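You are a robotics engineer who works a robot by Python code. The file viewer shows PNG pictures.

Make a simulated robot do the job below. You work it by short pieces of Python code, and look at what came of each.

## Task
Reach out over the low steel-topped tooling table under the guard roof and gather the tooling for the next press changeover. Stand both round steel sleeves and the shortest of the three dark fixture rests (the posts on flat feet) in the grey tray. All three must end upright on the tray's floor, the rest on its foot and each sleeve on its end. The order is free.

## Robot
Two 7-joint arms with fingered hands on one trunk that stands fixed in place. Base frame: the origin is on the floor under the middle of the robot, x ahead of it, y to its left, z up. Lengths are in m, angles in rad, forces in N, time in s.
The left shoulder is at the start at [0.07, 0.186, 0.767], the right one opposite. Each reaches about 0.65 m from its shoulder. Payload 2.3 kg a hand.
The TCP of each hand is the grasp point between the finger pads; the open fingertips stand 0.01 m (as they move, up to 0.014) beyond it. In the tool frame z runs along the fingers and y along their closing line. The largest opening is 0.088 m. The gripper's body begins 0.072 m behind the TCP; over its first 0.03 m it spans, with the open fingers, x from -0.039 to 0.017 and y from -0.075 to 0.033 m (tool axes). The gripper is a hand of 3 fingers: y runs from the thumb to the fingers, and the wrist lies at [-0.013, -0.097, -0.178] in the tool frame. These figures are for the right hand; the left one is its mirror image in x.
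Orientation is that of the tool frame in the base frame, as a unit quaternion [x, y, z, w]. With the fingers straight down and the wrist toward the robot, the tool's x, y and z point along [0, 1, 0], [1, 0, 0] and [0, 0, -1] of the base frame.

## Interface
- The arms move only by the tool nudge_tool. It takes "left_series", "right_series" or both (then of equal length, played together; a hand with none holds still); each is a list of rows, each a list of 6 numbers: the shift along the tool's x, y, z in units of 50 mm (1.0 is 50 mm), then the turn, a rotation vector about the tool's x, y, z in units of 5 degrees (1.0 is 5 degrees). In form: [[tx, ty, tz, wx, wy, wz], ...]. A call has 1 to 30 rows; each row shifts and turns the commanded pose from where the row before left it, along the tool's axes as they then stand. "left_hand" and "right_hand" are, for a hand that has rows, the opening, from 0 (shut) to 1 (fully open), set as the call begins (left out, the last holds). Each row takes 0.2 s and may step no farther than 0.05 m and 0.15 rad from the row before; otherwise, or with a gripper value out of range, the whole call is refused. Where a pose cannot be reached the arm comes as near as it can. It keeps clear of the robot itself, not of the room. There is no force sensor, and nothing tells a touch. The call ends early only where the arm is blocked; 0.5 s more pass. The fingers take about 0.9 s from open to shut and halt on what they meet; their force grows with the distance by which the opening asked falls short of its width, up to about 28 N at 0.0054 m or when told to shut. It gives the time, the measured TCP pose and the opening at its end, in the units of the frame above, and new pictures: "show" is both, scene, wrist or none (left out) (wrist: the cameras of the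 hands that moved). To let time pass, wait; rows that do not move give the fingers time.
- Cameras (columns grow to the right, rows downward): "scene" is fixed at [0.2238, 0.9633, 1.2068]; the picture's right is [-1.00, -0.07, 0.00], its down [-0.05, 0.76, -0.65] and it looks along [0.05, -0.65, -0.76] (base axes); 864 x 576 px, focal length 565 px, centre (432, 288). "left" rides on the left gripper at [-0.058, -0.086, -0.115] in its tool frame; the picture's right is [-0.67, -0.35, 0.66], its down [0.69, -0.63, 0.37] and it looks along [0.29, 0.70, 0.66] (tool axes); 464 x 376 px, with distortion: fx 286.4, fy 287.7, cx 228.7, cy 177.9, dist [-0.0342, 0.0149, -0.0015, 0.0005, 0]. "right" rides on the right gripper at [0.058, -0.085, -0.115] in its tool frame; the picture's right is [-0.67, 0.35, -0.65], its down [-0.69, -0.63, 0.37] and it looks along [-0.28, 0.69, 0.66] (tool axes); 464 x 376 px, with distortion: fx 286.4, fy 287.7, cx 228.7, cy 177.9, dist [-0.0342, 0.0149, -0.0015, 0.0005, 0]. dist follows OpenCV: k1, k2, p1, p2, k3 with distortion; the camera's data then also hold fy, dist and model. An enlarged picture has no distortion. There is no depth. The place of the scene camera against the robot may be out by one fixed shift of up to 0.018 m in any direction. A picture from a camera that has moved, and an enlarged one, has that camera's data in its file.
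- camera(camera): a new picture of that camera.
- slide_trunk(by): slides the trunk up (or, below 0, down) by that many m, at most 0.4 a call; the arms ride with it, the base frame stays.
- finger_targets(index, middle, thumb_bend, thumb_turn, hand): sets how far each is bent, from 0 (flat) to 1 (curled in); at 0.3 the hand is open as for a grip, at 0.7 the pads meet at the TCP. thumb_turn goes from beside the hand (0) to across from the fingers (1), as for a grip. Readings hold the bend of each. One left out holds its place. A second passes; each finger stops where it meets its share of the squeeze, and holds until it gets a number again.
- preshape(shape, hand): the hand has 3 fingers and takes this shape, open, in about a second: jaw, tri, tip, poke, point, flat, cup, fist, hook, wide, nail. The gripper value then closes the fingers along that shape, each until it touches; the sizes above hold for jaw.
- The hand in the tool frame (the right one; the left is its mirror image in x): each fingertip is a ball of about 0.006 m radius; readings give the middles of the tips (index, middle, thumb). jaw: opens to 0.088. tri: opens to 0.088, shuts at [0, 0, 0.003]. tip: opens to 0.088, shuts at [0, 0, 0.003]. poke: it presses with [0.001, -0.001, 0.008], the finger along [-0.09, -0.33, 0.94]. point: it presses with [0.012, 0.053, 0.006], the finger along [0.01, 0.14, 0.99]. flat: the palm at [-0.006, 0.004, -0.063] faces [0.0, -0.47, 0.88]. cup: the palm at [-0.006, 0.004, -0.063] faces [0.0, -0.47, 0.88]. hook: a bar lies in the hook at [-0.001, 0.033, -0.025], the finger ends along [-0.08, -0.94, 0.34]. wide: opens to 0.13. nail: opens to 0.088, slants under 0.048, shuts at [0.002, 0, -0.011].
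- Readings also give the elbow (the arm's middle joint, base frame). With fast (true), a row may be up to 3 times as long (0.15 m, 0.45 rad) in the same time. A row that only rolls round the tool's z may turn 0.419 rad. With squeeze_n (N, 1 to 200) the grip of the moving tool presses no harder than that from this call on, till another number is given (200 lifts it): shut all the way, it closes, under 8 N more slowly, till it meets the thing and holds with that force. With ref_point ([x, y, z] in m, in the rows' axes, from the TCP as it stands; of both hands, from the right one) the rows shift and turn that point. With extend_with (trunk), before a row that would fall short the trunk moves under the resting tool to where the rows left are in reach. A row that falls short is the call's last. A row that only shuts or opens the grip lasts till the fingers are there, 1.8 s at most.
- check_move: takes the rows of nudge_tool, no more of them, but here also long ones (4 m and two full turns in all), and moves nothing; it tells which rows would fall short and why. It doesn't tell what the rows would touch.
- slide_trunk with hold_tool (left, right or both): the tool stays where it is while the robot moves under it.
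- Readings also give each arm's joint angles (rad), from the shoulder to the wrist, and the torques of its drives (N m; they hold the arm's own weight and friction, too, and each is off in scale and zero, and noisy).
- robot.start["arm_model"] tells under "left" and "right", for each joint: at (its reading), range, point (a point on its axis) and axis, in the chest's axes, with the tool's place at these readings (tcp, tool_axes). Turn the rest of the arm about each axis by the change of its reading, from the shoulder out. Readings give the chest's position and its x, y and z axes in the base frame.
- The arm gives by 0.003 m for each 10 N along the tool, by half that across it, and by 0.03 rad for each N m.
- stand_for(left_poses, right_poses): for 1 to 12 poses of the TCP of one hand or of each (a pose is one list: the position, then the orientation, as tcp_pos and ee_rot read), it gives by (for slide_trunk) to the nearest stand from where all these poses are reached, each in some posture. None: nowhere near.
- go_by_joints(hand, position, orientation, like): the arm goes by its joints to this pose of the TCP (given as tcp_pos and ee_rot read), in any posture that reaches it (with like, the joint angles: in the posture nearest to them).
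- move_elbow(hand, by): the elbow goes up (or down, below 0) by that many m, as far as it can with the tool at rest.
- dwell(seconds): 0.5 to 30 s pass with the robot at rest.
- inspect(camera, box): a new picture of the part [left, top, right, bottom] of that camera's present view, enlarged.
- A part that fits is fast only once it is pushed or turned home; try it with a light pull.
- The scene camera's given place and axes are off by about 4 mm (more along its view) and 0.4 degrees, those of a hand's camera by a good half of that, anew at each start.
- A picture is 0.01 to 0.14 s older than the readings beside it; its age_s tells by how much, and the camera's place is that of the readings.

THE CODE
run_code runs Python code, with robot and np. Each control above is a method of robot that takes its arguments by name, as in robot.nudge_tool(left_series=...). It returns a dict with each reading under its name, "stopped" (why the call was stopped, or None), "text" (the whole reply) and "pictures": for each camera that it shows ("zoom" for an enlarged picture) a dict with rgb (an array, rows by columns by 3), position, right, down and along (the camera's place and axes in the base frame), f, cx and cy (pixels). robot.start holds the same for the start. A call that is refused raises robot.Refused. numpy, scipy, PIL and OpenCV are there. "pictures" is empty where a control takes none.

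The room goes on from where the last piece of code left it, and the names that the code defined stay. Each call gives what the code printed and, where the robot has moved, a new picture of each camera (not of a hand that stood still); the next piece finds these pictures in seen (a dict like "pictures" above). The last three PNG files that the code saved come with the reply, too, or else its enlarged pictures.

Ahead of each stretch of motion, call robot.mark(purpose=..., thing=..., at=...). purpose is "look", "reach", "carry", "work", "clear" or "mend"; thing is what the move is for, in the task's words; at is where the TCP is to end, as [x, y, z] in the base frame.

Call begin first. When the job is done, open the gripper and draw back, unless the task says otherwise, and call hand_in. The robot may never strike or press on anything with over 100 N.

Request:
begin()

```text
The code runs in /workdir/runs/start0.
t: 0.0
left_tcp_pos: [0.2858, 0.3427, 0.6944]
left_ee_rot: [0.707, 0.707, -0.001, 0.0]
left_width: 0.0875
left_shape: jaw
left_bend: [0.3, 0.3, 0.3, 0.97]
left_fingertips: [[-0.0048, 0.0484, 0.0021], [0.0091, 0.0501, 0.0031], [-0.0002, -0.0504, 0.0015]]
left_joint angles: [2.777, -0.159, -1.213, 2.257, -1.883, 1.045, 1.229]
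left_joint torques: [2.93, -1.59, -0.83, -1.93, 0.32, 0.19, 0.04]
left_elbow: [0.1572, 0.1674, 0.9776]
right_tcp_pos: [0.3699, 0.0417, 0.6441]
right_ee_rot: [0.707, 0.707, 0.0, 0.0]
right_width: 0.0875
right_shape: jaw
right_bend: [0.3, 0.3, 0.3, 0.97]
right_fingertips: [[0.0053, 0.0489, 0.0017], [-0.009, 0.0507, 0.003], [-0.0005, -0.0501, 0.0008]]
right_joint angles: [2.267, 0.016, 1.19, 1.888, 1.494, 1.196, -1.262]
right_joint torques: [5.33, 1.86, 2.15, -1.4, -0.33, 0.06, 0.05]
right_elbow: [0.2513, -0.1683, 0.9064]
trunk travel left (down, up): [-0.325, 0.515]
chest position: [0.0029, 0.0024, 0.7673]
chest axes: [[1.0, -0.0002, -0.0035], [0.0002, 1.0, -0.002], [0.0035, 0.002, 1.0]]
at 0 s; pictures: scene, right, left
```

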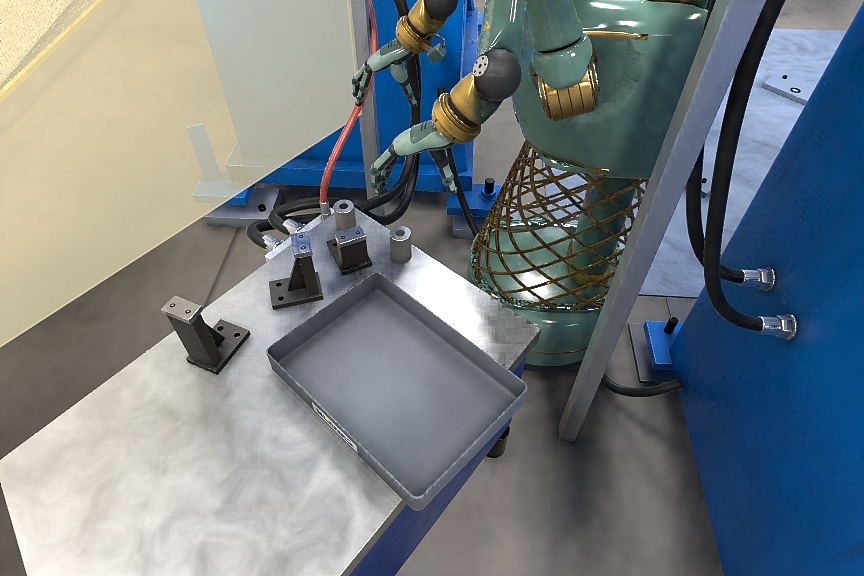

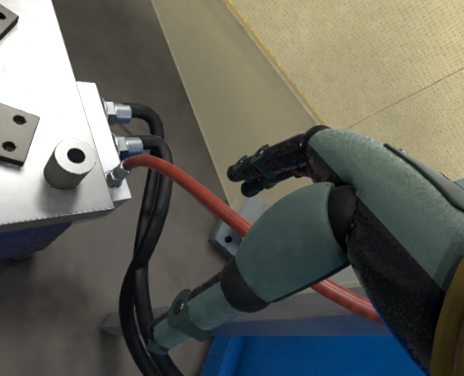

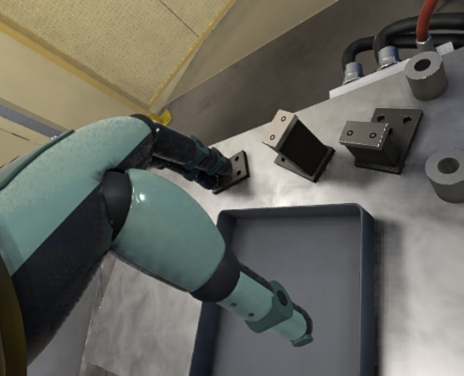

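```python
import numpy as np, json
from PIL import Image
s=robot.start
print({k:v for k,v in s.items() if k not in('pictures','text')})
for k,p in s['pictures'].items():
    print(k,{a:b for a,b in p.items() if a!='rgb'})
    Image.fromarray(p['rgb']).save(f'start_{k}.png')
z=robot.inspect(camera='scene',box=[250,180,430,320])
print({a:b for a,b in z['pictures']['zoom'].items() if a!='rgb'}, z['pictures']['zoom']['rgb'].shape)
Z1=z['pictures']['zoom']
Image.fromarray(Z1['rgb']).save('z1.png')
z=robot.inspect(camera='scene',box=[140,260,320,400])
Z2=z['pictures']['zoom']
Image.fromarray(Z2['rgb']).save('z2.png')
z=robot.inspect(camera='scene',box=[240,250,560,530])
Z3=z['pictures']['zoom']
Image.fromarray(Z3['rgb']).save('z3.png')
```

```text
{'stopped': None, 't': 0.0, 'left_tcp_pos': [0.2858, 0.3427, 0.6944], 'left_ee_rot': [0.707, 0.707, -0.001, 0.0], 'left_width': 0.0875, 'left_shape': 'jaw', 'left_bend': [0.3, 0.3, 0.3, 0.97], 'left_fingertips': [[-0.0048, 0.0484, 0.0021], [0.0091, 0.0501, 0.0031], [-0.0002, -0.0504, 0.0015]], 'left_joint angles': [2.777, -0.159, -1.213, 2.257, -1.883, 1.045, 1.229], 'left_joint torques': [2.93, -1.59, -0.83, -1.93, 0.32, 0.19, 0.04], 'left_elbow': [0.1572, 0.1674, 0.9776], 'right_tcp_pos': [0.3699, 0.0417, 0.6441], 'right_ee_rot': [0.707, 0.707, 0.0, 0.0], 'right_width': 0.0875, 'right_shape': 'jaw', 'right_bend': [0.3, 0.3, 0.3, 0.97], 'right_fingertips': [[0.0053, 0.0489, 0.0017], [-0.009, 0.0507, 0.003], [-0.0005, -0.0501, 0.0008]], 'right_joint angles': [2.267, 0.016, 1.19, 1.888, 1.494, 1.196, -1.262], 'right_joint torques': [5.33, 1.86, 2.15, -1.4, -0.33, 0.06, 0.05], 'right_elbow': [0.2513, -0.1683, 0.9064], 'trunk travel left (down, up)': [-0.325, 0.515], 'chest position': [0.0029, 0.0024, 0.7673], 'chest axes': [[1.0, -0.0002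, -0.0035], [0.0002, 1.0, -0.002], [0.0035, 0.002, 1.0]], 'arm_model': {'left': {'at': [2.77734, -0.15917, -1.21248, 2.25706, -1.88269, 1.0458, 1.22889], 'range': [[-1.15192, 2.96706], [-0.40143, 2.56563], [-2.56563, 2.56563], [0.03491, 2.51327], [-2.86234, 2.86234], [-2.00713, 2.00713], [-3.00197, 3.00197]], 'point': [[0.0673, 0.1307, 0.0002], [0.0673, 0.1844, 0.0003], [0.0913, 0.1734, 0.0637], [0.1559, 0.169, 0.212], [0.1726, 0.2349, 0.19], [0.1831, 0.3522, 0.1078], [0.2165, 0.3523, 0.0641]], 'axis': [[0.0, -1.0, -0.002], [-0.9356, -0.0007, 0.353], [-0.3486, 0.1603, -0.9235], [-0.8565, 0.3456, 0.3833], [-0.0735, -0.8169, 0.5721], [-0.7491, -0.3335, -0.5724], [-0.6066, -0.0022, 0.795]], 'slides': [False, False, False, False, False, False, False], 'tcp': [0.2811, 0.34, -0.0694], 'tool_axes': [[0.0002, 1.0, 0.0029], [1.0, -0.0002, 0.006], [0.006, 0.0029, -1.0]]}, 'right': {'at': [2.26666, 0.01501, 1.19101, 1.88792, 1.4947, 1.19538, -1.26257], 'range': [[-1.15192, 2.96706], [-0.40143, 2.56563], [-2.56563, 2.56563], [0.03491, 2.51327], [-2.86234, 2.86234], [-2.00713, 2.00713], [-3.00197, 3.00197]], 'point': [[0.0673, -0.1337, -0.0003], [0.0673, -0.1875, -0.0004], [0.1199, -0.1886, 0.0437], [0.2482, -0.1698, 0.1405], [0.2666, -0.1035, 0.1216], [0.2663, 0.0241, 0.0555], [0.2997, 0.0242, 0.0118]], 'axis': [[0.0, -1.0, -0.002], [0.6437, 0.0015, -0.7653], [0.7652, -0.0162, 0.6436], [-0.5936, 0.3692, 0.7151], [-0.0018, 0.888, -0.4599], [-0.7573, -0.3016, -0.5792], [0.6069, 0.0025, -0.7948]], 'slides': [False, False, False, False, False, False, False], 'tcp': [0.3643, 0.0373, -0.1216], 'tool_axes': [[-0.0001, 1.0, 0.0031], [1.0, 0.0001, 0.0064], [0.0064, 0.0031, -1.0]]}}}
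scene {'position': array([0.2238, 0.9633, 1.2068]), 'right': array([-0.9975, -0.0707,  0.    ]), 'down': array([-0.0536,  0.7556, -0.6528]), 'along': array([ 0.0462, -0.6512, -0.7575]), 'f': 565.4, 'cx': 432.0, 'cy': 288.0, 'age_s': 0.029}
right {'position': array([0.284 , 0.0986, 0.7572]), 'right': array([ 0.3495, -0.6701,  0.6549]), 'down': array([-0.6301, -0.6854, -0.3651]), 'along': array([ 0.6934, -0.285 , -0.6618]), 'f': 286.4, 'cx': 228.7, 'cy': 177.9, 'fy': 287.7, 'dist': array([-0.0342,  0.0149, -0.0015,  0.0005,  0.    ]), 'model': 'radial', 'age_s': 0.022}
left {'position': array([0.2009, 0.2839, 0.8089]), 'right': array([-0.3502, -0.6704, -0.6542]), 'down': array([-0.6295,  0.6857, -0.3655]), 'along': array([ 0.6936,  0.2839, -0.6621]), 'f': 286.4, 'cx': 228.7, 'cy': 177.9, 'fy': 287.7, 'dist': array([-0.0342,  0.0149, -0.0015,  0.0005,  0.    ]), 'model': 'radial', 'age_s': 0.033}
{'position': array([0.2238, 0.9633, 1.2068]), 'right': array([-0.9975, -0.0707,  0.    ]), 'down': array([-0.0536,  0.7556, -0.6528]), 'along': array([ 0.0462, -0.6512, -0.7575]), 'f': 2326.4, 'cx': 810.5, 'cy': 444.3, 'age_s': 0.029} (576, 864, 3)
at 0 s; pictures: z1.png, z2.png, z3.png
```

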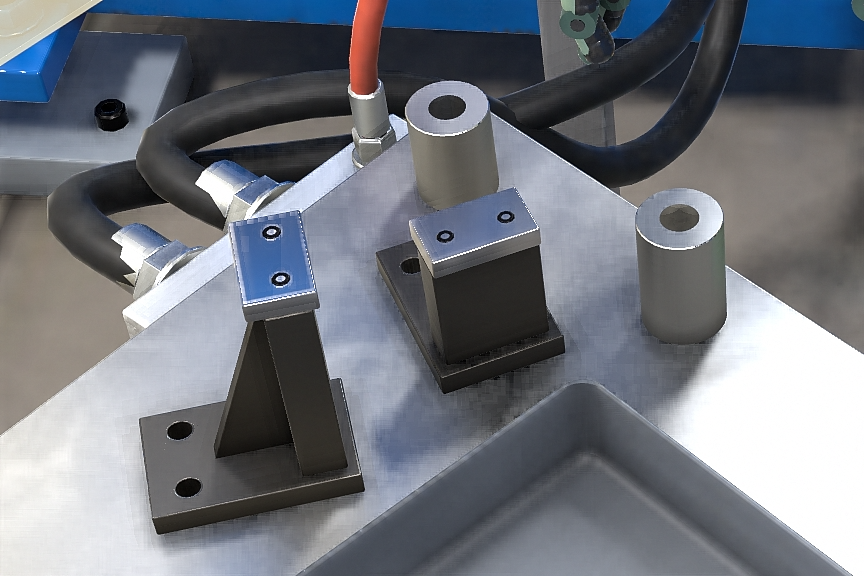

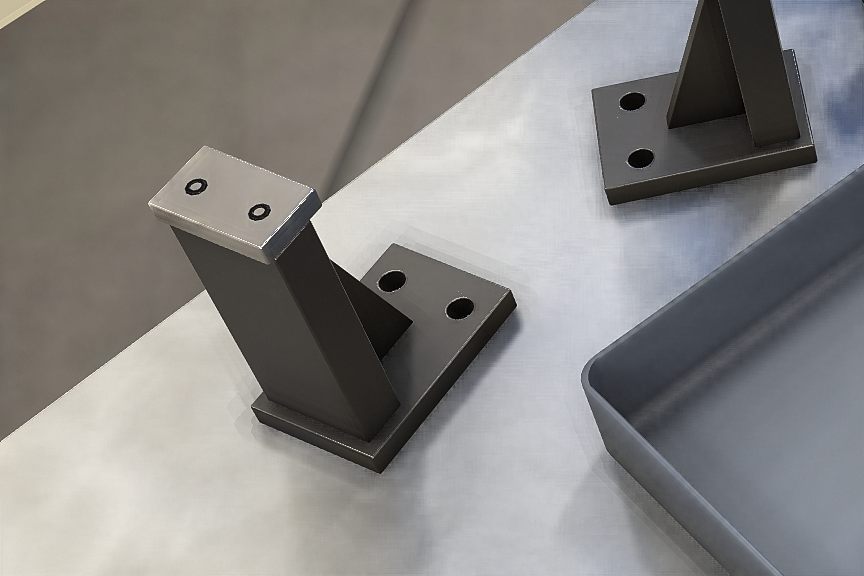

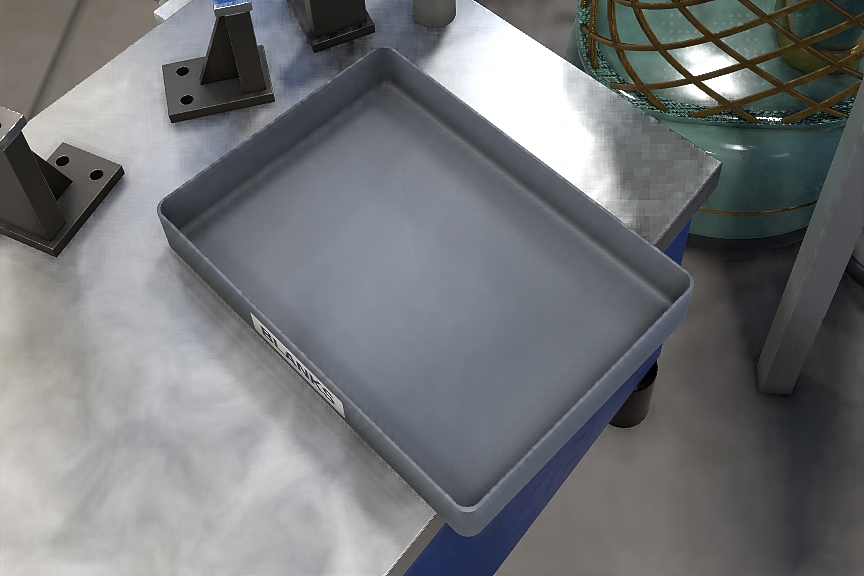

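```python
def zoom(cam,box,name):
    z=robot.inspect(camera=cam,box=box)['pictures']['zoom']
    Image.fromarray(z['rgb']).save(name+'.png')
    print(name,z['rgb'].shape,{a:b for a,b in z.items() if a!='rgb'})
    return z
L1=zoom('left',[320,30,464,210],'L1')
L2=zoom('left',[190,90,400,240],'L2')
R1=zoom('right',[0,70,150,230],'R1')
```

```text
L1 (380, 464, 3) {'position': array([0.2009, 0.2839, 0.8089]), 'right': array([-0.3502, -0.6704, -0.6542]), 'down': array([-0.6295,  0.6857, -0.3655]), 'along': array([ 0.6936,  0.2839, -0.6621]), 'f': 598.0, 'cx': -56.3, 'cy': 311.7, 'age_s': 0.033}
L2 (380, 464, 3) {'position': array([0.2009, 0.2839, 0.8089]), 'right': array([-0.3502, -0.6704, -0.6542]), 'down': array([-0.6295,  0.6857, -0.3655]), 'along': array([ 0.6936,  0.2839, -0.6621]), 'f': 626.5, 'cx': 84.9, 'cy': 218.0, 'age_s': 0.033}
R1 (380, 464, 3) {'position': array([0.284 , 0.0986, 0.7572]), 'right': array([ 0.3495, -0.6701,  0.6549]), 'down': array([-0.6301, -0.6854, -0.3651]), 'along': array([ 0.6934, -0.285 , -0.6618]), 'f': 671.7, 'cx': 584.3, 'cy': 255.6, 'age_s': 0.022}
at 0 s; pictures: L1.png, L2.png, R1.png
```

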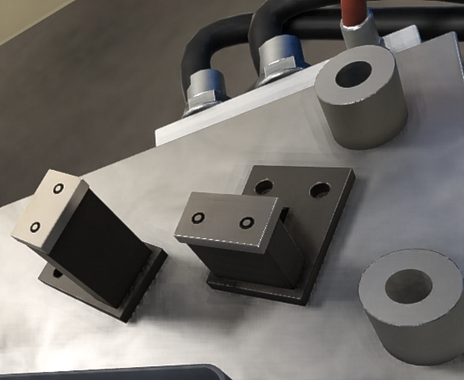

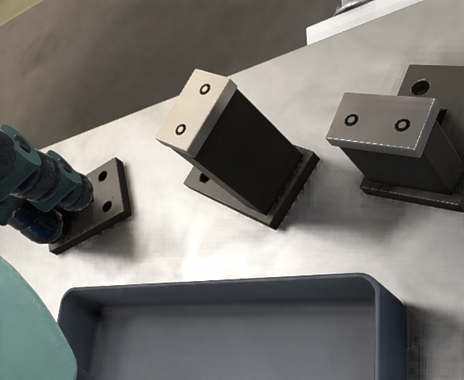

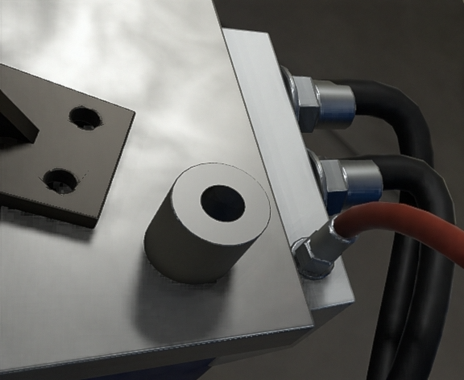

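```python
def ray(p,u,v):
    if 'dist' in p and p.get('dist') is not None:
        import cv2
        K=np.array([[p['f'],0,p['cx']],[0,p['fy'],p['cy']],[0,0,1]])
        x,y=cv2.undistortPoints(np.array([[[u,v]]],float),K,np.array(p['dist']))[0,0]
    else:
        x=(u-p['cx'])/p['f'];y=(v-p['cy'])/p['f']
    d=np.array(p['along'])+x*np.array(p['right'])+y*np.array(p['down'])
    return np.array(p['position']),d/np.linalg.norm(d)
def tri(*obs):
    A=np.zeros((3,3));b=np.zeros(3);rs=[]
    for p,u,v in obs:
        o,d=ray(p,u,v);M=np.eye(3)-np.outer(d,d);A+=M;b+=M@o;rs.append((o,M))
    x=np.linalg.solve(A,b)
    return x,[round(float(np.linalg.norm(M@(x-o))),4) for o,M in rs]
def onz(p,u,v,z):
    o,d=ray(p,u,v);return o+d*(z-o[2])/d[2]
def proj(p,X):
    d=np.array(X)-np.array(p['position'])
    x=d@p['right']/(d@p['along']);y=d@p['down']/(d@p['along'])
    if p.get('dist') is not None:
        k1,k2,p1,p2,k3=p['dist'];r2=x*x+y*y;c=1+k1*r2+k2*r2*r2
        x,y=x*c+2*p1*x*y+p2*(r2+2*x*x),y*c+p1*(r2+2*y*y)+2*p2*x*y
    return np.array([p['cx']+p['f']*x,p['cy']+p.get('fy',p['f'])*y])
np.set_printoptions(precision=4,suppress=True)
print('sleeveA top L,R',tri((L1,352,74),(R1,222.5,203)))
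print('sleeveA top S,L',tri((L1,352,74),(Z1,447,107)))
print('sleeveA top S,R',tri((R1,222.5,203),(Z1,447,107)))
print('sleeveB top S,L',tri((L1,408.5,286),(Z1,679,217)))
print('rest1 screw a',tri((L1,198,217.5),(Z1,445,236.5)))
print('rest1 screw b',tri((L1,246.5,223),(Z1,505.5,217)))
print('rest1 hole a LR',tri((L1,263.5,187),(R1,85,118)))
print('rest1 hole b LR',tri((L1,319.5,189.5),(R1,60,181)))
print('rest1 hole a SL',tri((L1,263.5,187),(Z1,411,265)))
print('rest2 screw a',tri((L1,58.5,188),(Z1,271,232)))
print('rest2 screw b',tri((L1,35,227),(Z1,281,279)))
print('rest3 hole a',tri((L2,102,176),(Z2,391.5,281)))
print('rest3 hole b',tri((L2,107,206.5),(Z2,460,308)))
print('table corner LR',tri((L1,455,32),(R1,313,327)))
```

```text
sleeveA top L,R (array([0.4368, 0.1343, 0.486 ]), [0.0002, 0.0002])
sleeveA top S,L (array([0.4585, 0.1207, 0.4598]), [0.002, 0.002])
sleeveA top S,R (array([0.4509, 0.1356, 0.4715]), [0.0055, 0.0055])
sleeveB top S,L (array([0.3341, 0.2057, 0.4756]), [0.0036, 0.0036])
rest1 screw a (array([0.4335, 0.2439, 0.4937]), [0.0024, 0.0024])
rest1 screw b (array([0.4087, 0.2299, 0.4936]), [0.0027, 0.0027])
rest1 hole a LR (array([0.4458, 0.2002, 0.449 ]), [0.0003, 0.0003])
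rest1 hole b LR (array([0.4174, 0.184 , 0.4496]), [0.0002, 0.0002])
rest1 hole a SL (array([0.467 , 0.1928, 0.4228]), [0.0027, 0.0027])
rest2 screw a (array([0.4938, 0.2883, 0.5355]), [0.0018, 0.0018])
rest2 screw b (array([0.4833, 0.3157, 0.5363]), [0.0019, 0.0019])
rest3 hole a (array([0.6255, 0.4114, 0.4276]), [0.0016, 0.0016])
rest3 hole b (array([0.5928, 0.4229, 0.4274]), [0.0018, 0.0018])
table corner LR (array([0.4429, 0.0699, 0.4403]), [0.0004, 0.0004])
at 0 s; pictures: none, as the robot has not moved
```

```python
from scipy.spatial.transform import Rotation as Rot
from PIL import ImageDraw
def tips(s,h):
    R=Rot.from_quat(s[h+'_ee_rot']).as_matrix()
    return [np.array(s[h+'_tcp_pos'])+R@np.array(t) for t in s[h+'_fingertips']]
def draw(p,pts,name,r=4,scale=1):
    im=Image.fromarray(p['rgb']).convert('RGB')
    if scale!=1: im=im.resize((im.width*scale,im.height*scale),Image.LANCZOS)
    d=ImageDraw.Draw(im)
    for X in pts:
        u,v=(proj(p,X)+0.5)*scale-0.5; d.ellipse([u-r,v-r,u+r,v+r],outline=(255,0,0))
    im.save(name+'.png')
T=tips(s,'left')+tips(s,'right')
for t in T: print(t,proj(s['pictures']['scene'],t))
Z4=robot.inspect(camera='scene',box=[350,130,500,250])['pictures']['zoom']
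draw(Z4,T,'z4')
Z5=robot.inspect(camera='scene',box=[320,30,470,150])['pictures']['zoom']
draw(Z5,T,'z5')
Z6=robot.inspect(camera='scene',box=[0,0,420,280])['pictures']['zoom']
draw(Z6,T,'z6')
```

```text
[0.3342 0.3379 0.6922] [385.5461 187.5107]
[0.3359 0.3518 0.6912] [383.1601 194.3621]
[0.2354 0.3425 0.693 ] [455.0152 192.3891]
[0.4188 0.047  0.6424] [361.0101 105.0297]
[0.4206 0.0327 0.6411] [361.2911 101.4032]
[0.3198 0.0412 0.6433] [415.2491 104.9518]
at 0 s; pictures: z4.png, z5.png, z6.png
```

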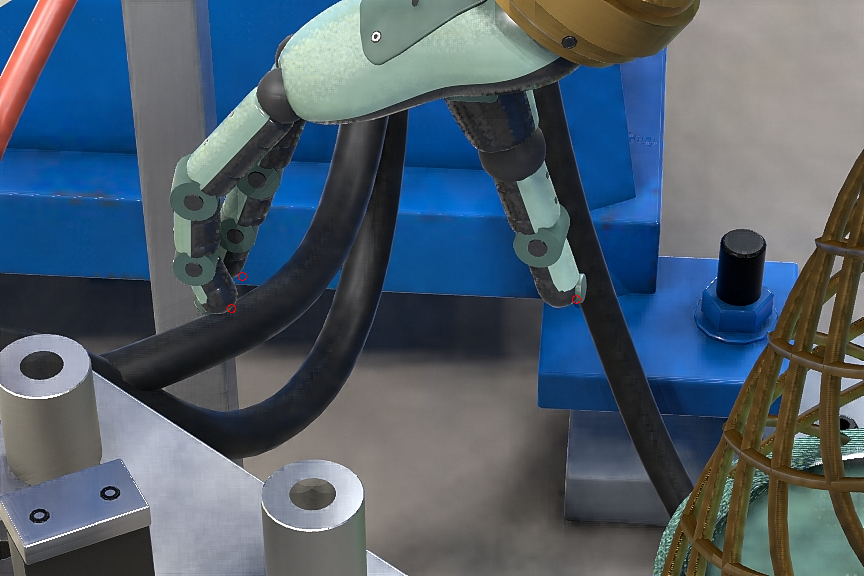

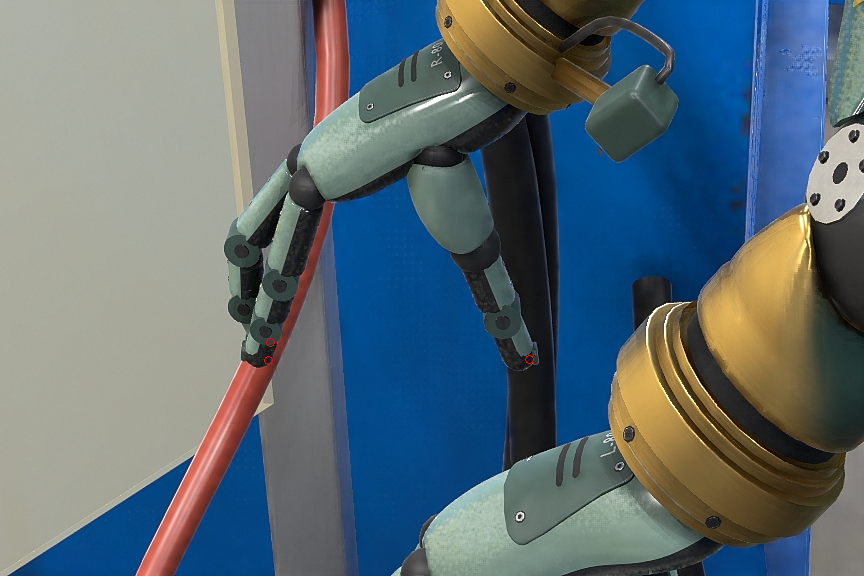

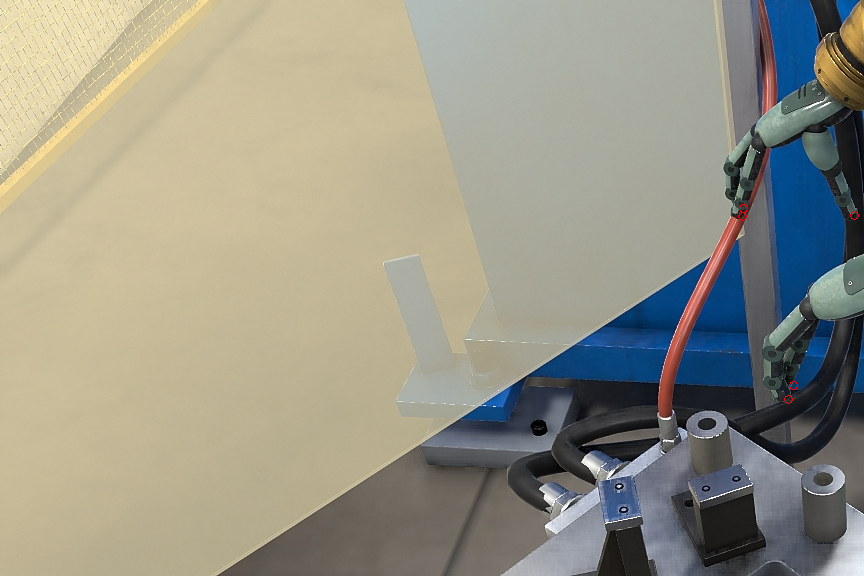

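```python
S0=s['pictures']['scene'];Lp=s['pictures']['left'];Rp=s['pictures']['right']
for n,p in (('a',S0),('b',Lp),('c',Rp)):
    im=Image.fromarray(p['rgb']);k=2 if n=='a' else 3
    im.resize((im.width*k,im.height*k),Image.LANCZOS).save('big_'+n+'.png')
print('post near base',onz(S0,567,440,0))
print('post far base',onz(Rp,110,323,0))
for uv in [(0,455),(340,200),(538,331),(345,576),(20,576)]: print(uv,onz(S0,*uv,0.44))
for uv in [(268,351),(378,272),(527,386),(417,502)]: print(uv,onz(S0,*uv,0.48))
```

```text
post near base [-0.0431  0.3619  0.    ]
post far base [ 0.4346 -0.14   -0.    ]
(0, 455) [0.8633 0.6615 0.44  ]
(340, 200) [0.4773 0.078  0.44  ]
(538, 331) [0.0862 0.3867 0.44  ]
(345, 576) [0.3451 0.7836 0.44  ]
(20, 576) [0.7484 0.8122 0.44  ]
(268, 351) [0.5123 0.4849 0.48  ]
(378, 272) [0.3644 0.3085 0.48  ]
(527, 386) [0.1147 0.5191 0.48  ]
(417, 502) [0.2617 0.7004 0.48  ]
at 0 s; pictures: big_a.png, big_b.png, big_c.png
```

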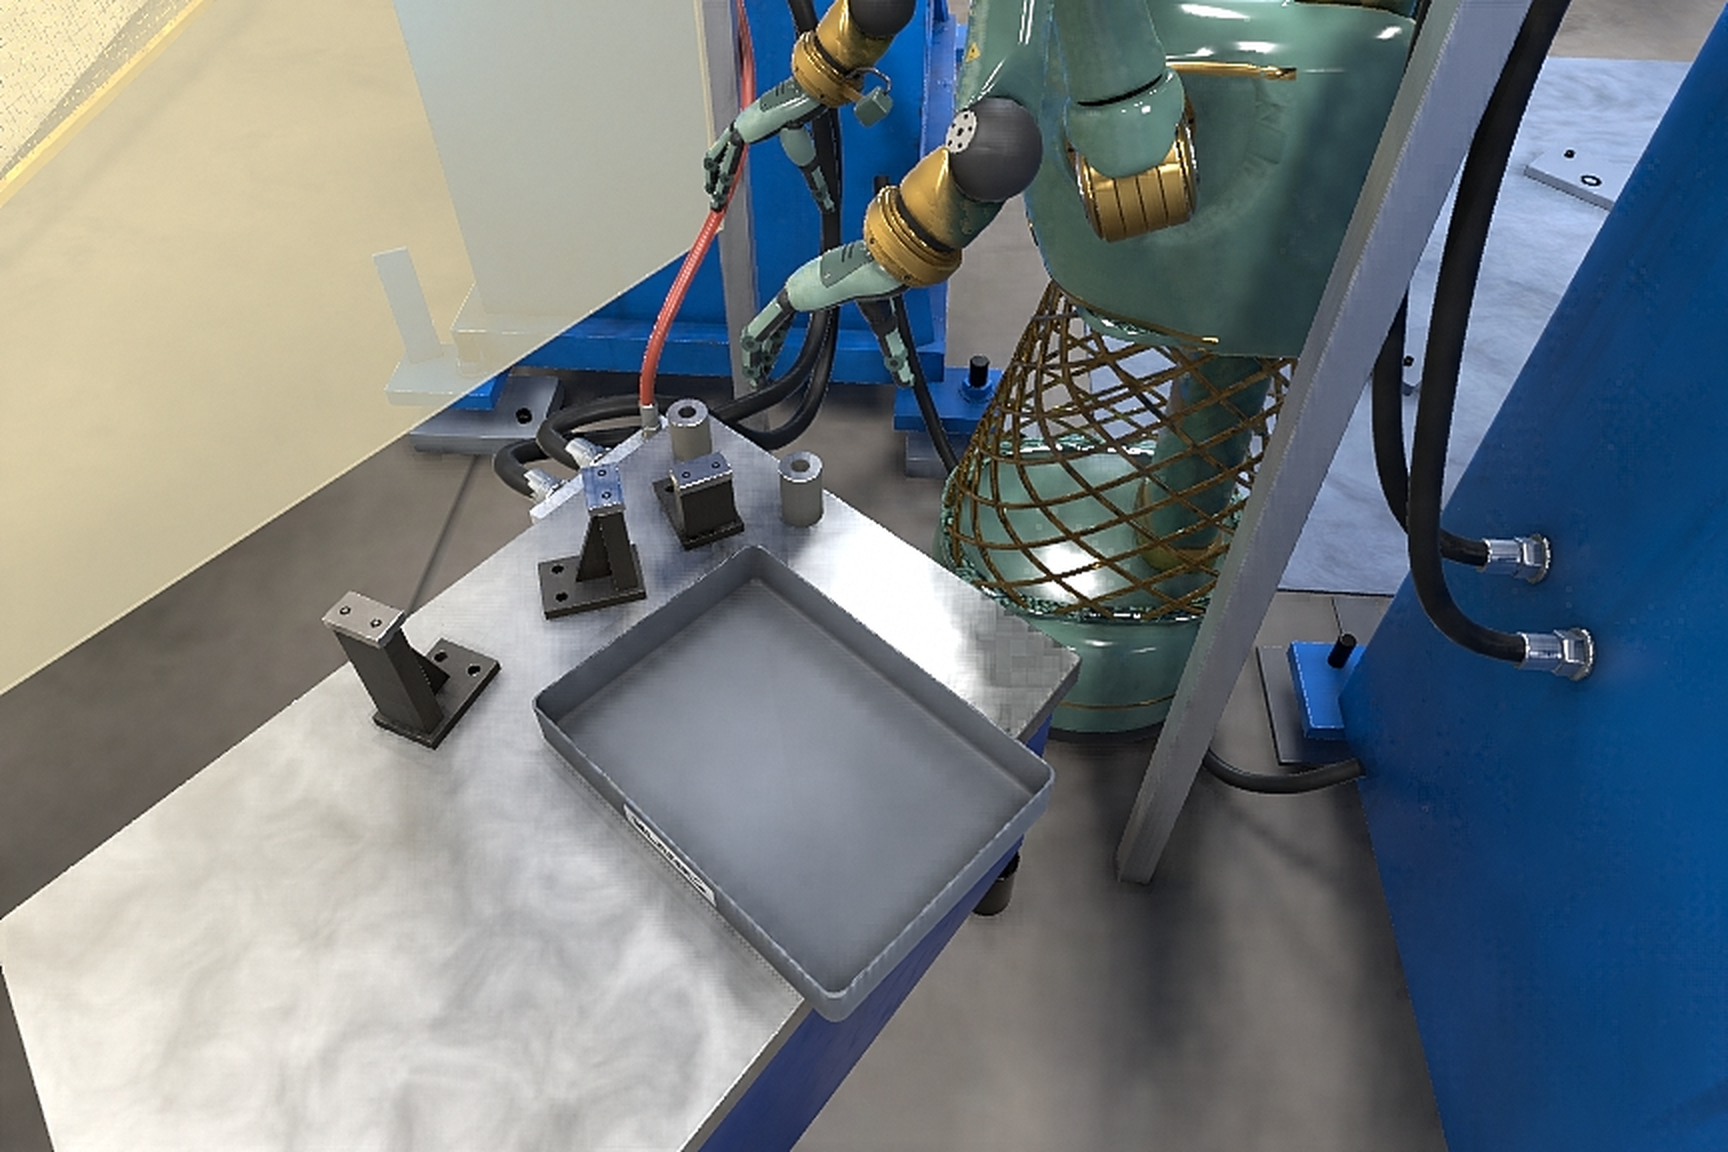

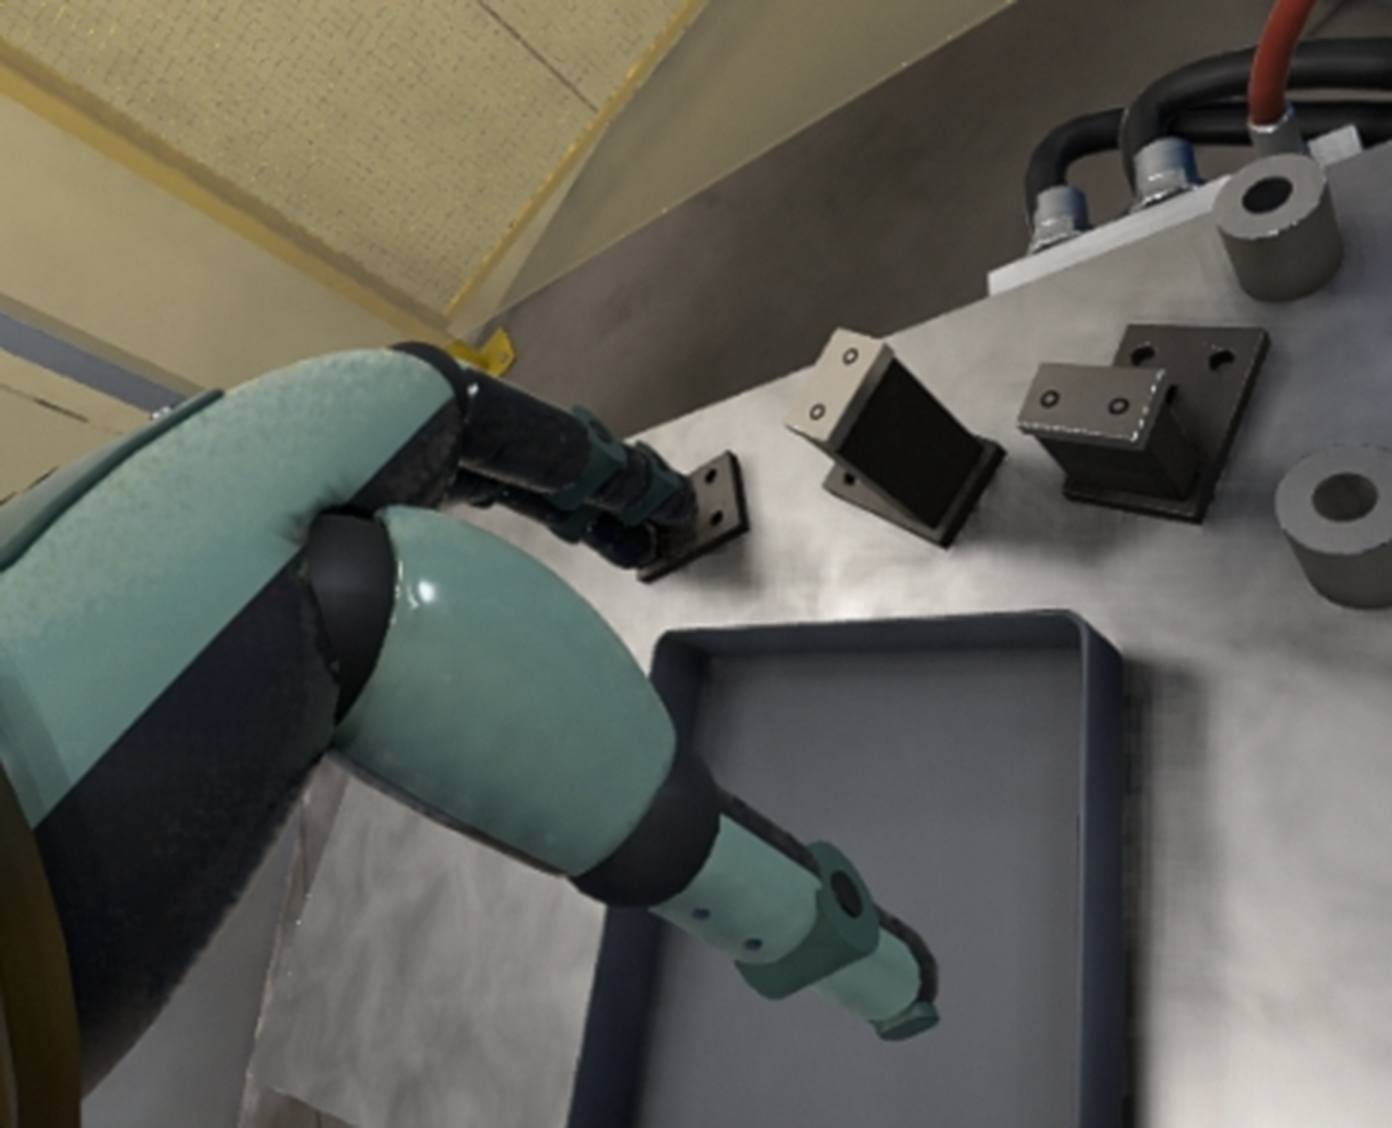

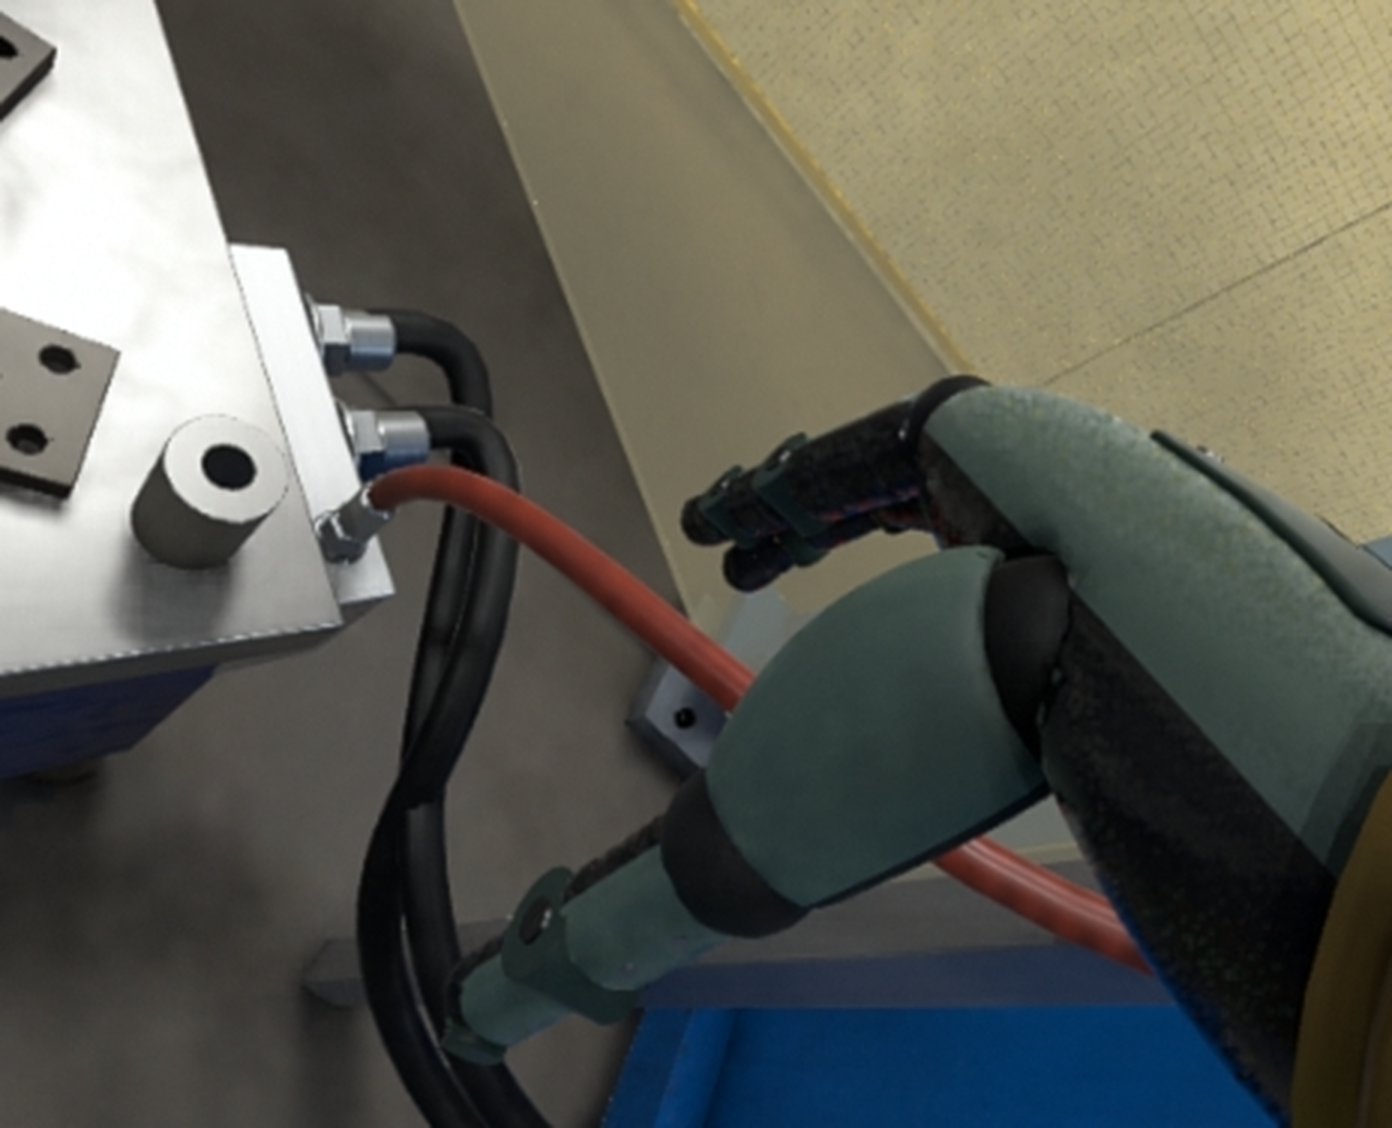

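```python
def zoom(cam,box,name,k=1):
    z=robot.inspect(camera=cam,box=box)['pictures']['zoom']
    im=Image.fromarray(z['rgb'])
    if k!=1: im=im.resize((im.width*k,im.height*k),Image.LANCZOS)
    im.save(name+'.png')
    return z
L3=zoom('left',[330,80,430,180],'L3',2)
L4=zoom('left',[374,30,464,110],'L4',2)
Z7=zoom('scene',[300,190,430,280],'Z7')
```

```text
at 0 s; pictures: L3.png, L4.png, Z7.png
```

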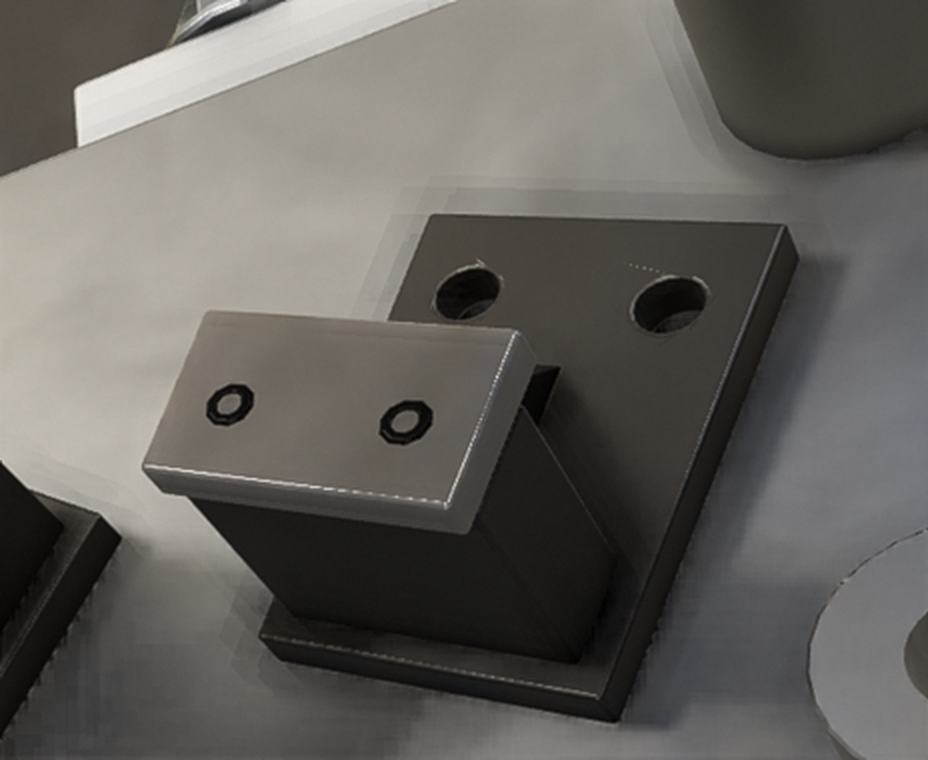

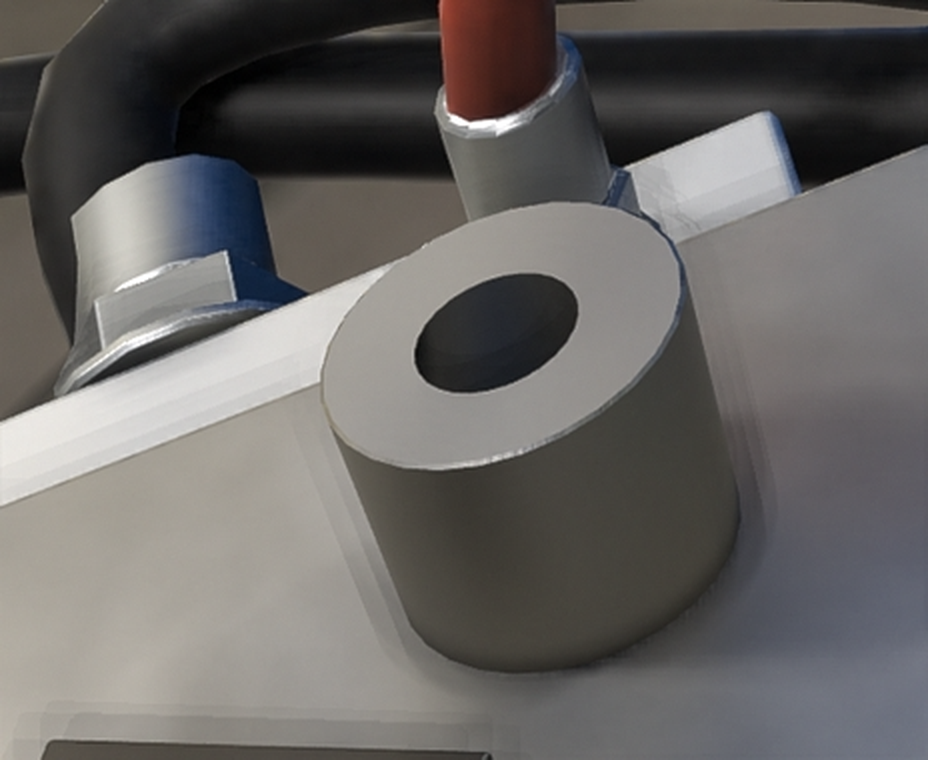

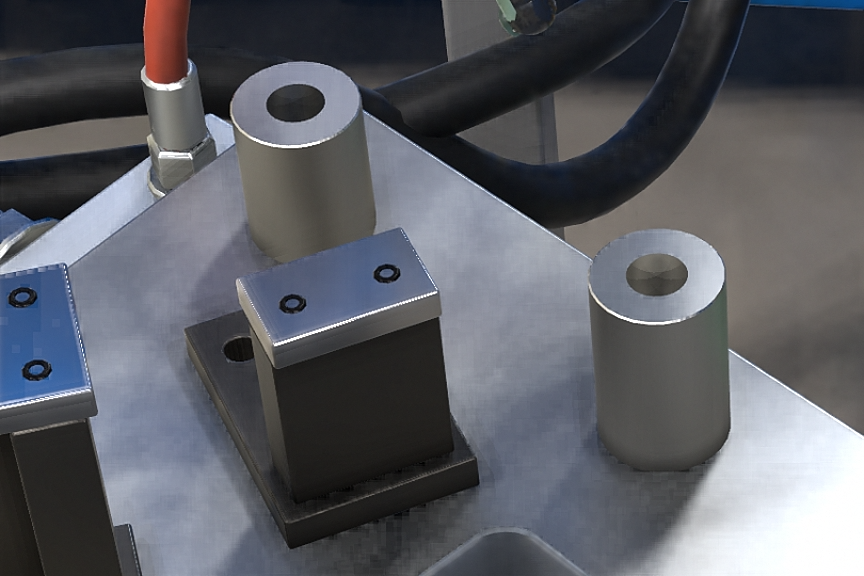

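```python
from scipy.optimize import least_squares
def h2(u,v): return ((u+0.5)/2-0.5,(v+0.5)/2-0.5)
def h3(u,v): return ((u+0.5)/3-0.5,(v+0.5)/3-0.5)
obs={
'sA':[('L',L4,*h2(497,333)),('R',R1,222.5,203),('S',Z7,296,103)],
'sB':[('L',L1,408.5,286),('S',Z7,657,274)],
'r1a':[('L',L3,*h2(230,405)),('S',Z7,292.5,303.5)],
'r1b':[('L',L3,*h2(406,422)),('S',Z7,387,273.5)],
'h1a':[('L',L3,*h2(469,293)),('R',R1,85,118),('S',Z7,240,348)],
'h1b':[('L',L3,*h2(671,305)),('R',R1,60,181)],
'f1':[('L',L3,*h2(430,215)),('R',R1,135,111),('S',Z7,185,327)],
'f2':[('L',L3,*h2(785,225)),('R',R1,97,219)],
'f3':[('L',L3,*h2(603,698)),('S',Z7,478,459)],
'f4':[('L',L3,*h2(260,634)),('S',Z7,286,523)],
'f3b':[('L',L3,*h2(618,721)),('S',Z7,479,483)],
'f4b':[('L',L3,*h2(281,660)),('S',Z7,290,548)],
't1':[('L',L3,*h2(207,310)),('S',Z7,237,280)],
't2':[('L',L3,*h2(518,329)),('S',Z7,402,227)],
't3':[('L',L3,*h2(449,506)),('S',Z7,439,292)],
't4':[('L',L3,*h2(142,465)),('S',Z7,272,347)],
'r2a':[('L',L1,58.5,188),('S',Z1,271,232)],
'r2b':[('L',L1,35,227),('S',Z1,281,279)],
'h3a':[('L',L2,102,176),('S',Z2,391.5,281)],
'h3b':[('L',L2,107,206.5),('S',Z2,460,308)],
'tc':[('L',L1,455,32),('R',R1,313,327)],
'man':[('L',L3,*h2(75,88)),('R',R1,267,32),('S',Z1,123,311)],
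'man2':[('L',L4,*h2(767,111)),('R',R1,355,302),('S',Z7,211,114)],
'bolt':[('R',Rp,*h3(685,717)),('S',Z1,110,110)],
}
known=[(T[1],('S',Z4,220,297)),(T[2],('S',Z4,563,293)),(T[3],('S',Z5,259,356)),(T[5],('S',Z5,520,358))]
def adj(p,c):
    q=dict(p);R=Rot.from_rotvec(c[3:]).as_matrix()
    q['position']=np.array(p['position'])+c[:3]
    for k in('right','down','along'): q[k]=R@np.array(p[k])
    return q
names=list(obs)
def unpack(x): return {'S':x[0:6],'L':x[6:12],'R':x[12:18]},dict(zip(names,x[18:].reshape(-1,3)))
def res(x):
    C,P=unpack(x);r=[]
    for n in names:
        for c,p,u,v in obs[n]:
            r+=list((proj(adj(p,C[c]),P[n])-[u,v])/max(1.0,p['f']/1500))
    for X,(c,p,u,v) in known: r+=list((proj(adj(p,C[c]),X)-[u,v])/5)
    r+=list(C['S'][:3]/0.010)+list(C['S'][3:]/0.006)
    for c in 'LR': r+=list(C[c][:3]/0.002)+list(C[c][3:]/0.004)
    for grp in (['h1a','h1b','f1','f2','f3','f4','h3a','h3b'],['r1a','r1b','t1','t2','t3','t4'],['f3b','f4b','tc'],['r2a','r2b'],['man','man2']):
        zs=np.array([P[n][2] for n in grp]); r+=list((zs-zs.mean())/0.0007)
    return np.array(r)
x0=np.concatenate([np.zeros(18)]+[tri(*[o[1:] for o in obs[n]])[0] for n in names])
sol=least_squares(res,x0,loss='soft_l1')
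C,P=unpack(sol.x)
cov=np.linalg.inv(sol.jac.T@sol.jac);sd=np.sqrt(np.diag(cov))
print(sol.cost,C)
for i,n in enumerate(names): print(n,P[n],sd[18+3*i:21+3*i],[np.round(proj(adj(p,C[c]),P[n])-[u,v],1).tolist() for c,p,u,v in obs[n]])
```

```text
10.8870612808861 {'S': array([ 0.0004,  0.0057, -0.0005, -0.0026,  0.0055, -0.0028]), 'L': array([0.0028, 0.0038, 0.    , 0.0022, 0.0018, 0.0065]), 'R': array([ 0.0026, -0.0014, -0.0003, -0.0049, -0.0072, -0.0006])}
sA [0.4503 0.1334 0.4705] [0.0019 0.0027 0.0029] [[-0.2, 0.0], [0.2, 0.2], [1.3, -0.2]]
sB [0.3301 0.214  0.483 ] [0.0014 0.0024 0.0029] [[-0.1, -0.2], [0.7, 0.4]]
r1a [0.4278 0.2519 0.5004] [0.0017 0.0022 0.0026] [[0.0, -0.2], [0.4, 1.2]]
r1b [0.4035 0.2378 0.5005] [0.0016 0.0022 0.0026] [[0.0, -0.1], [0.2, 1.0]]
h1a [0.4596 0.2025 0.4322] [0.002  0.0024 0.0032] [[-0.3, 0.1], [0.3, 0.1], [2.2, 0.7]]
h1b [0.4298 0.1857 0.4322] [0.0018 0.0025 0.0032] [[-0.2, 0.1], [0.0, 0.3]]
f1 [0.4788 0.1948 0.432 ] [0.0021 0.0025 0.0032] [[0.2, -0.5], [-0.4, -0.1], [-0.6, 0.9]]
f2 [0.4273 0.1652 0.4318] [0.0018 0.0026 0.0032] [[0.1, -0.2], [-0.2, -0.3]]
f3 [0.3824 0.2424 0.4319] [0.0016 0.0023 0.0032] [[0.0, 0.2], [-0.5, -0.9]]
f4 [0.4344 0.2718 0.4319] [0.0019 0.0022 0.0032] [[-0.0, 0.2], [-0.3, -1.1]]
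f3b [0.3829 0.2423 0.4209] [0.0017 0.0023 0.0033] [[0.1, -0.0], [-0.2, 0.6]]
f4b [0.4341 0.2721 0.4207] [0.0019 0.0022 0.0033] [[-0.1, -0.2], [0.8, 0.6]]
t1 [0.4453 0.2428 0.5002] [0.0018 0.0022 0.0026] [[-0.0, 0.0], [0.1, -0.4]]
t2 [0.4026 0.2182 0.5005] [0.0016 0.0023 0.0026] [[0.1, 0.1], [-1.1, 0.0]]
t3 [0.3879 0.2435 0.5002] [0.0015 0.0022 0.0026] [[-0.1, -0.0], [0.2, -0.3]]
t4 [0.4311 0.2677 0.5001] [0.0017 0.0022 0.0026] [[-0.1, 0.2], [-0.3, -1.9]]
r2a [0.4879 0.2951 0.5406] [0.002  0.0022 0.0024] [[-0.1, -0.1], [0.2, 0.1]]
r2b [0.478  0.3218 0.5408] [0.0019 0.0022 0.0024] [[0.1, -0.0], [-0.0, 0.2]]
h3a [0.6186 0.4169 0.4322] [0.0032 0.0026 0.0032] [[0.4, 0.1], [-0.3, 0.1]]
h3b [0.5864 0.4283 0.4321] [0.003  0.0025 0.0032] [[0.1, 0.1], [-0.1, 0.0]]
tc [0.4587 0.065  0.4206] [0.0022 0.0032 0.0034] [[-0.1, -0.4], [-0.3, -0.0]]
man [0.6055 0.2063 0.3946] [0.0032 0.0027 0.0038] [[-0.2, 0.5], [0.2, 0.4], [-0.2, -0.6]]
man2 [0.502  0.0541 0.3944] [0.0025 0.0035 0.0039] [[0.3, 0.3], [0.2, -0.9], [-0.4, -1.2]]
bolt [ 0.8294 -0.3185  0.0531] [0.0096 0.0132 0.0138] [[0.5, -0.2], [0.2, 0.2]]
at 0 s; pictures: none, as the robot has not moved
```

```python
aS=lambda p:adj(p,C['S']);aL=lambda p:adj(p,C['L']);aR=lambda p:adj(p,C['R'])
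zt=0.421
# rest 3 : foot corners, top height from vertical
f=[onz(aS(Z2),*uv,0.432) for uv in [(394,243),(512,290),(377,457),(251,406)]]
print('rest3 foot',f)
for z in (0.52,0.53,0.54,0.55,0.56):
    t=[onz(aS(Z2),*uv,z) for uv in [(205,146),(316,190),(264,251),(148,203)]]
    print(z,np.mean(t,0),np.linalg.norm(t[0]-t[1]),np.linalg.norm(t[1]-t[2]))
for n,uvs,z in (('A',[(230,106),(361,101),(297,62),(297,147)],P['sA'][2]),('B',[(589,277),(725,275),(657,229),(657,324)],P['sB'][2])):
    q=[onz(aS(Z7),*uv,z) for uv in uvs];print(n,np.linalg.norm(q[0]-q[1]),np.linalg.norm(q[2]-q[3]),np.mean(q,0))
print('tray corner rim', tri((aS(Z1),585,381),(aL(L2),371,275)))
print('tray corner rim2', tri((aS(Z2),583,372),(aL(L2),66,291)))
for z in (0.465,0.47):
  print(z,[onz(aS(Z3),*uv,z) for uv in [(385,47),(158,208),(470,510),(693,282)]])
print('floor',[onz(aS(Z3),*uv,0.424) for uv in [(386,85),(190,240),(672,308)]])
print('table',[onz(aS(S0),*uv,zt) for uv in [(0,458),(539,329),(342,576),(24,576)]])
print('hose fitting top',tri((aS(Z7),168,72),(aR(R1),340,227),(aL(L4),*h2(505,80))))
# rest1 post corners
print('post base',[onz(aL(L3),*h2(*uv),0.432) for uv in [(297,619),(578,662),(615,565)]])
print('post base S',[onz(aS(Z7),*uv,0.432) for uv in [(297,503),(453,450)]])
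print('gusset', onz(aL(L3),*h2(560,367),0.432),onz(aR(R1),38,128,0.432),onz(aR(R1),32,143,0.432))
print('rest2 foot',[onz(aS(Z1),*uv,0.432) for uv in [(139,418),(341,379),(363,475),(153,517)]])
print('rest2 top',[onz(aS(Z1),*uv,0.5407) for uv in [(229,222),(300,211),(316,291),(243,305)]])
```

```text
rest3 foot [array([0.6238, 0.3972, 0.432 ]), array([0.5678, 0.4176, 0.432 ]), array([0.5976, 0.5008, 0.432 ]), array([0.6548, 0.4811, 0.432 ])]
0.52 [0.6456 0.445  0.52  ] 0.05292055733400984 0.0312987784739503
0.53 [0.6395 0.4527 0.53  ] 0.05214948539457664 0.03084274378657022
0.54 [0.6334 0.4603 0.54  ] 0.05137841345514344 0.030386709099190085
0.55 [0.6272 0.4679 0.55  ] 0.05060734151571028 0.029930674411809913
0.56 [0.6211 0.4756 0.56  ] 0.049836269576277015 0.029474639724429652
A 0.04001564194704442 0.03962350749109911 [0.4506 0.1338 0.4705]
B 0.039199615934492824 0.039585172241324657 [0.3303 0.2146 0.483 ]
tray corner rim (array([0.3635, 0.3035, 0.4705]), [0.0016, 0.0016])
tray corner rim2 (array([0.5136, 0.4805, 0.4698]), [0.0004, 0.0004])
0.465 [array([0.363, 0.3  , 0.465]), array([0.5146, 0.4788, 0.465 ]), array([0.2565, 0.6932, 0.465 ]), array([0.1075, 0.5151, 0.465 ])]
0.47 [array([0.3621, 0.3046, 0.47  ]), array([0.5127, 0.4821, 0.47  ]), array([0.2563, 0.6951, 0.47  ]), array([0.1083, 0.5182, 0.47  ])]
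floor [array([0.3638, 0.3082, 0.424 ]), array([0.4975, 0.48  , 0.424 ]), array([0.1179, 0.514 , 0.424 ])]
table [array([0.869 , 0.6616, 0.421 ]), array([0.0748, 0.3706, 0.421 ]), array([0.3473, 0.7829, 0.421 ]), array([0.7499, 0.8109, 0.421 ])]
hose fitting top (array([0.5017, 0.0904, 0.4432]), [0.0009, 0.0015, 0.0012])
post base [array([0.4316, 0.2654, 0.432 ]), array([0.3901, 0.2404, 0.432 ]), array([0.3993, 0.2248, 0.432 ])]
post base S [array([0.4324, 0.2642, 0.432 ]), array([0.3901, 0.2397, 0.432 ])]
gusset [0.4352 0.204  0.432 ] [0.4419 0.2084 0.432 ] [0.4351 0.2043 0.432 ]
rest2 foot [array([0.5635, 0.3062, 0.432 ]), array([0.4789, 0.2765, 0.432 ]), array([0.4581, 0.3317, 0.432 ]), array([0.543 , 0.3615, 0.432 ])]
rest2 top [array([0.5065, 0.2905, 0.5407]), array([0.4788, 0.2819, 0.5407]), array([0.4627, 0.3273, 0.5407]), array([0.49  , 0.3371, 0.5407])]
at 0 s; pictures: none, as the robot has not moved
```

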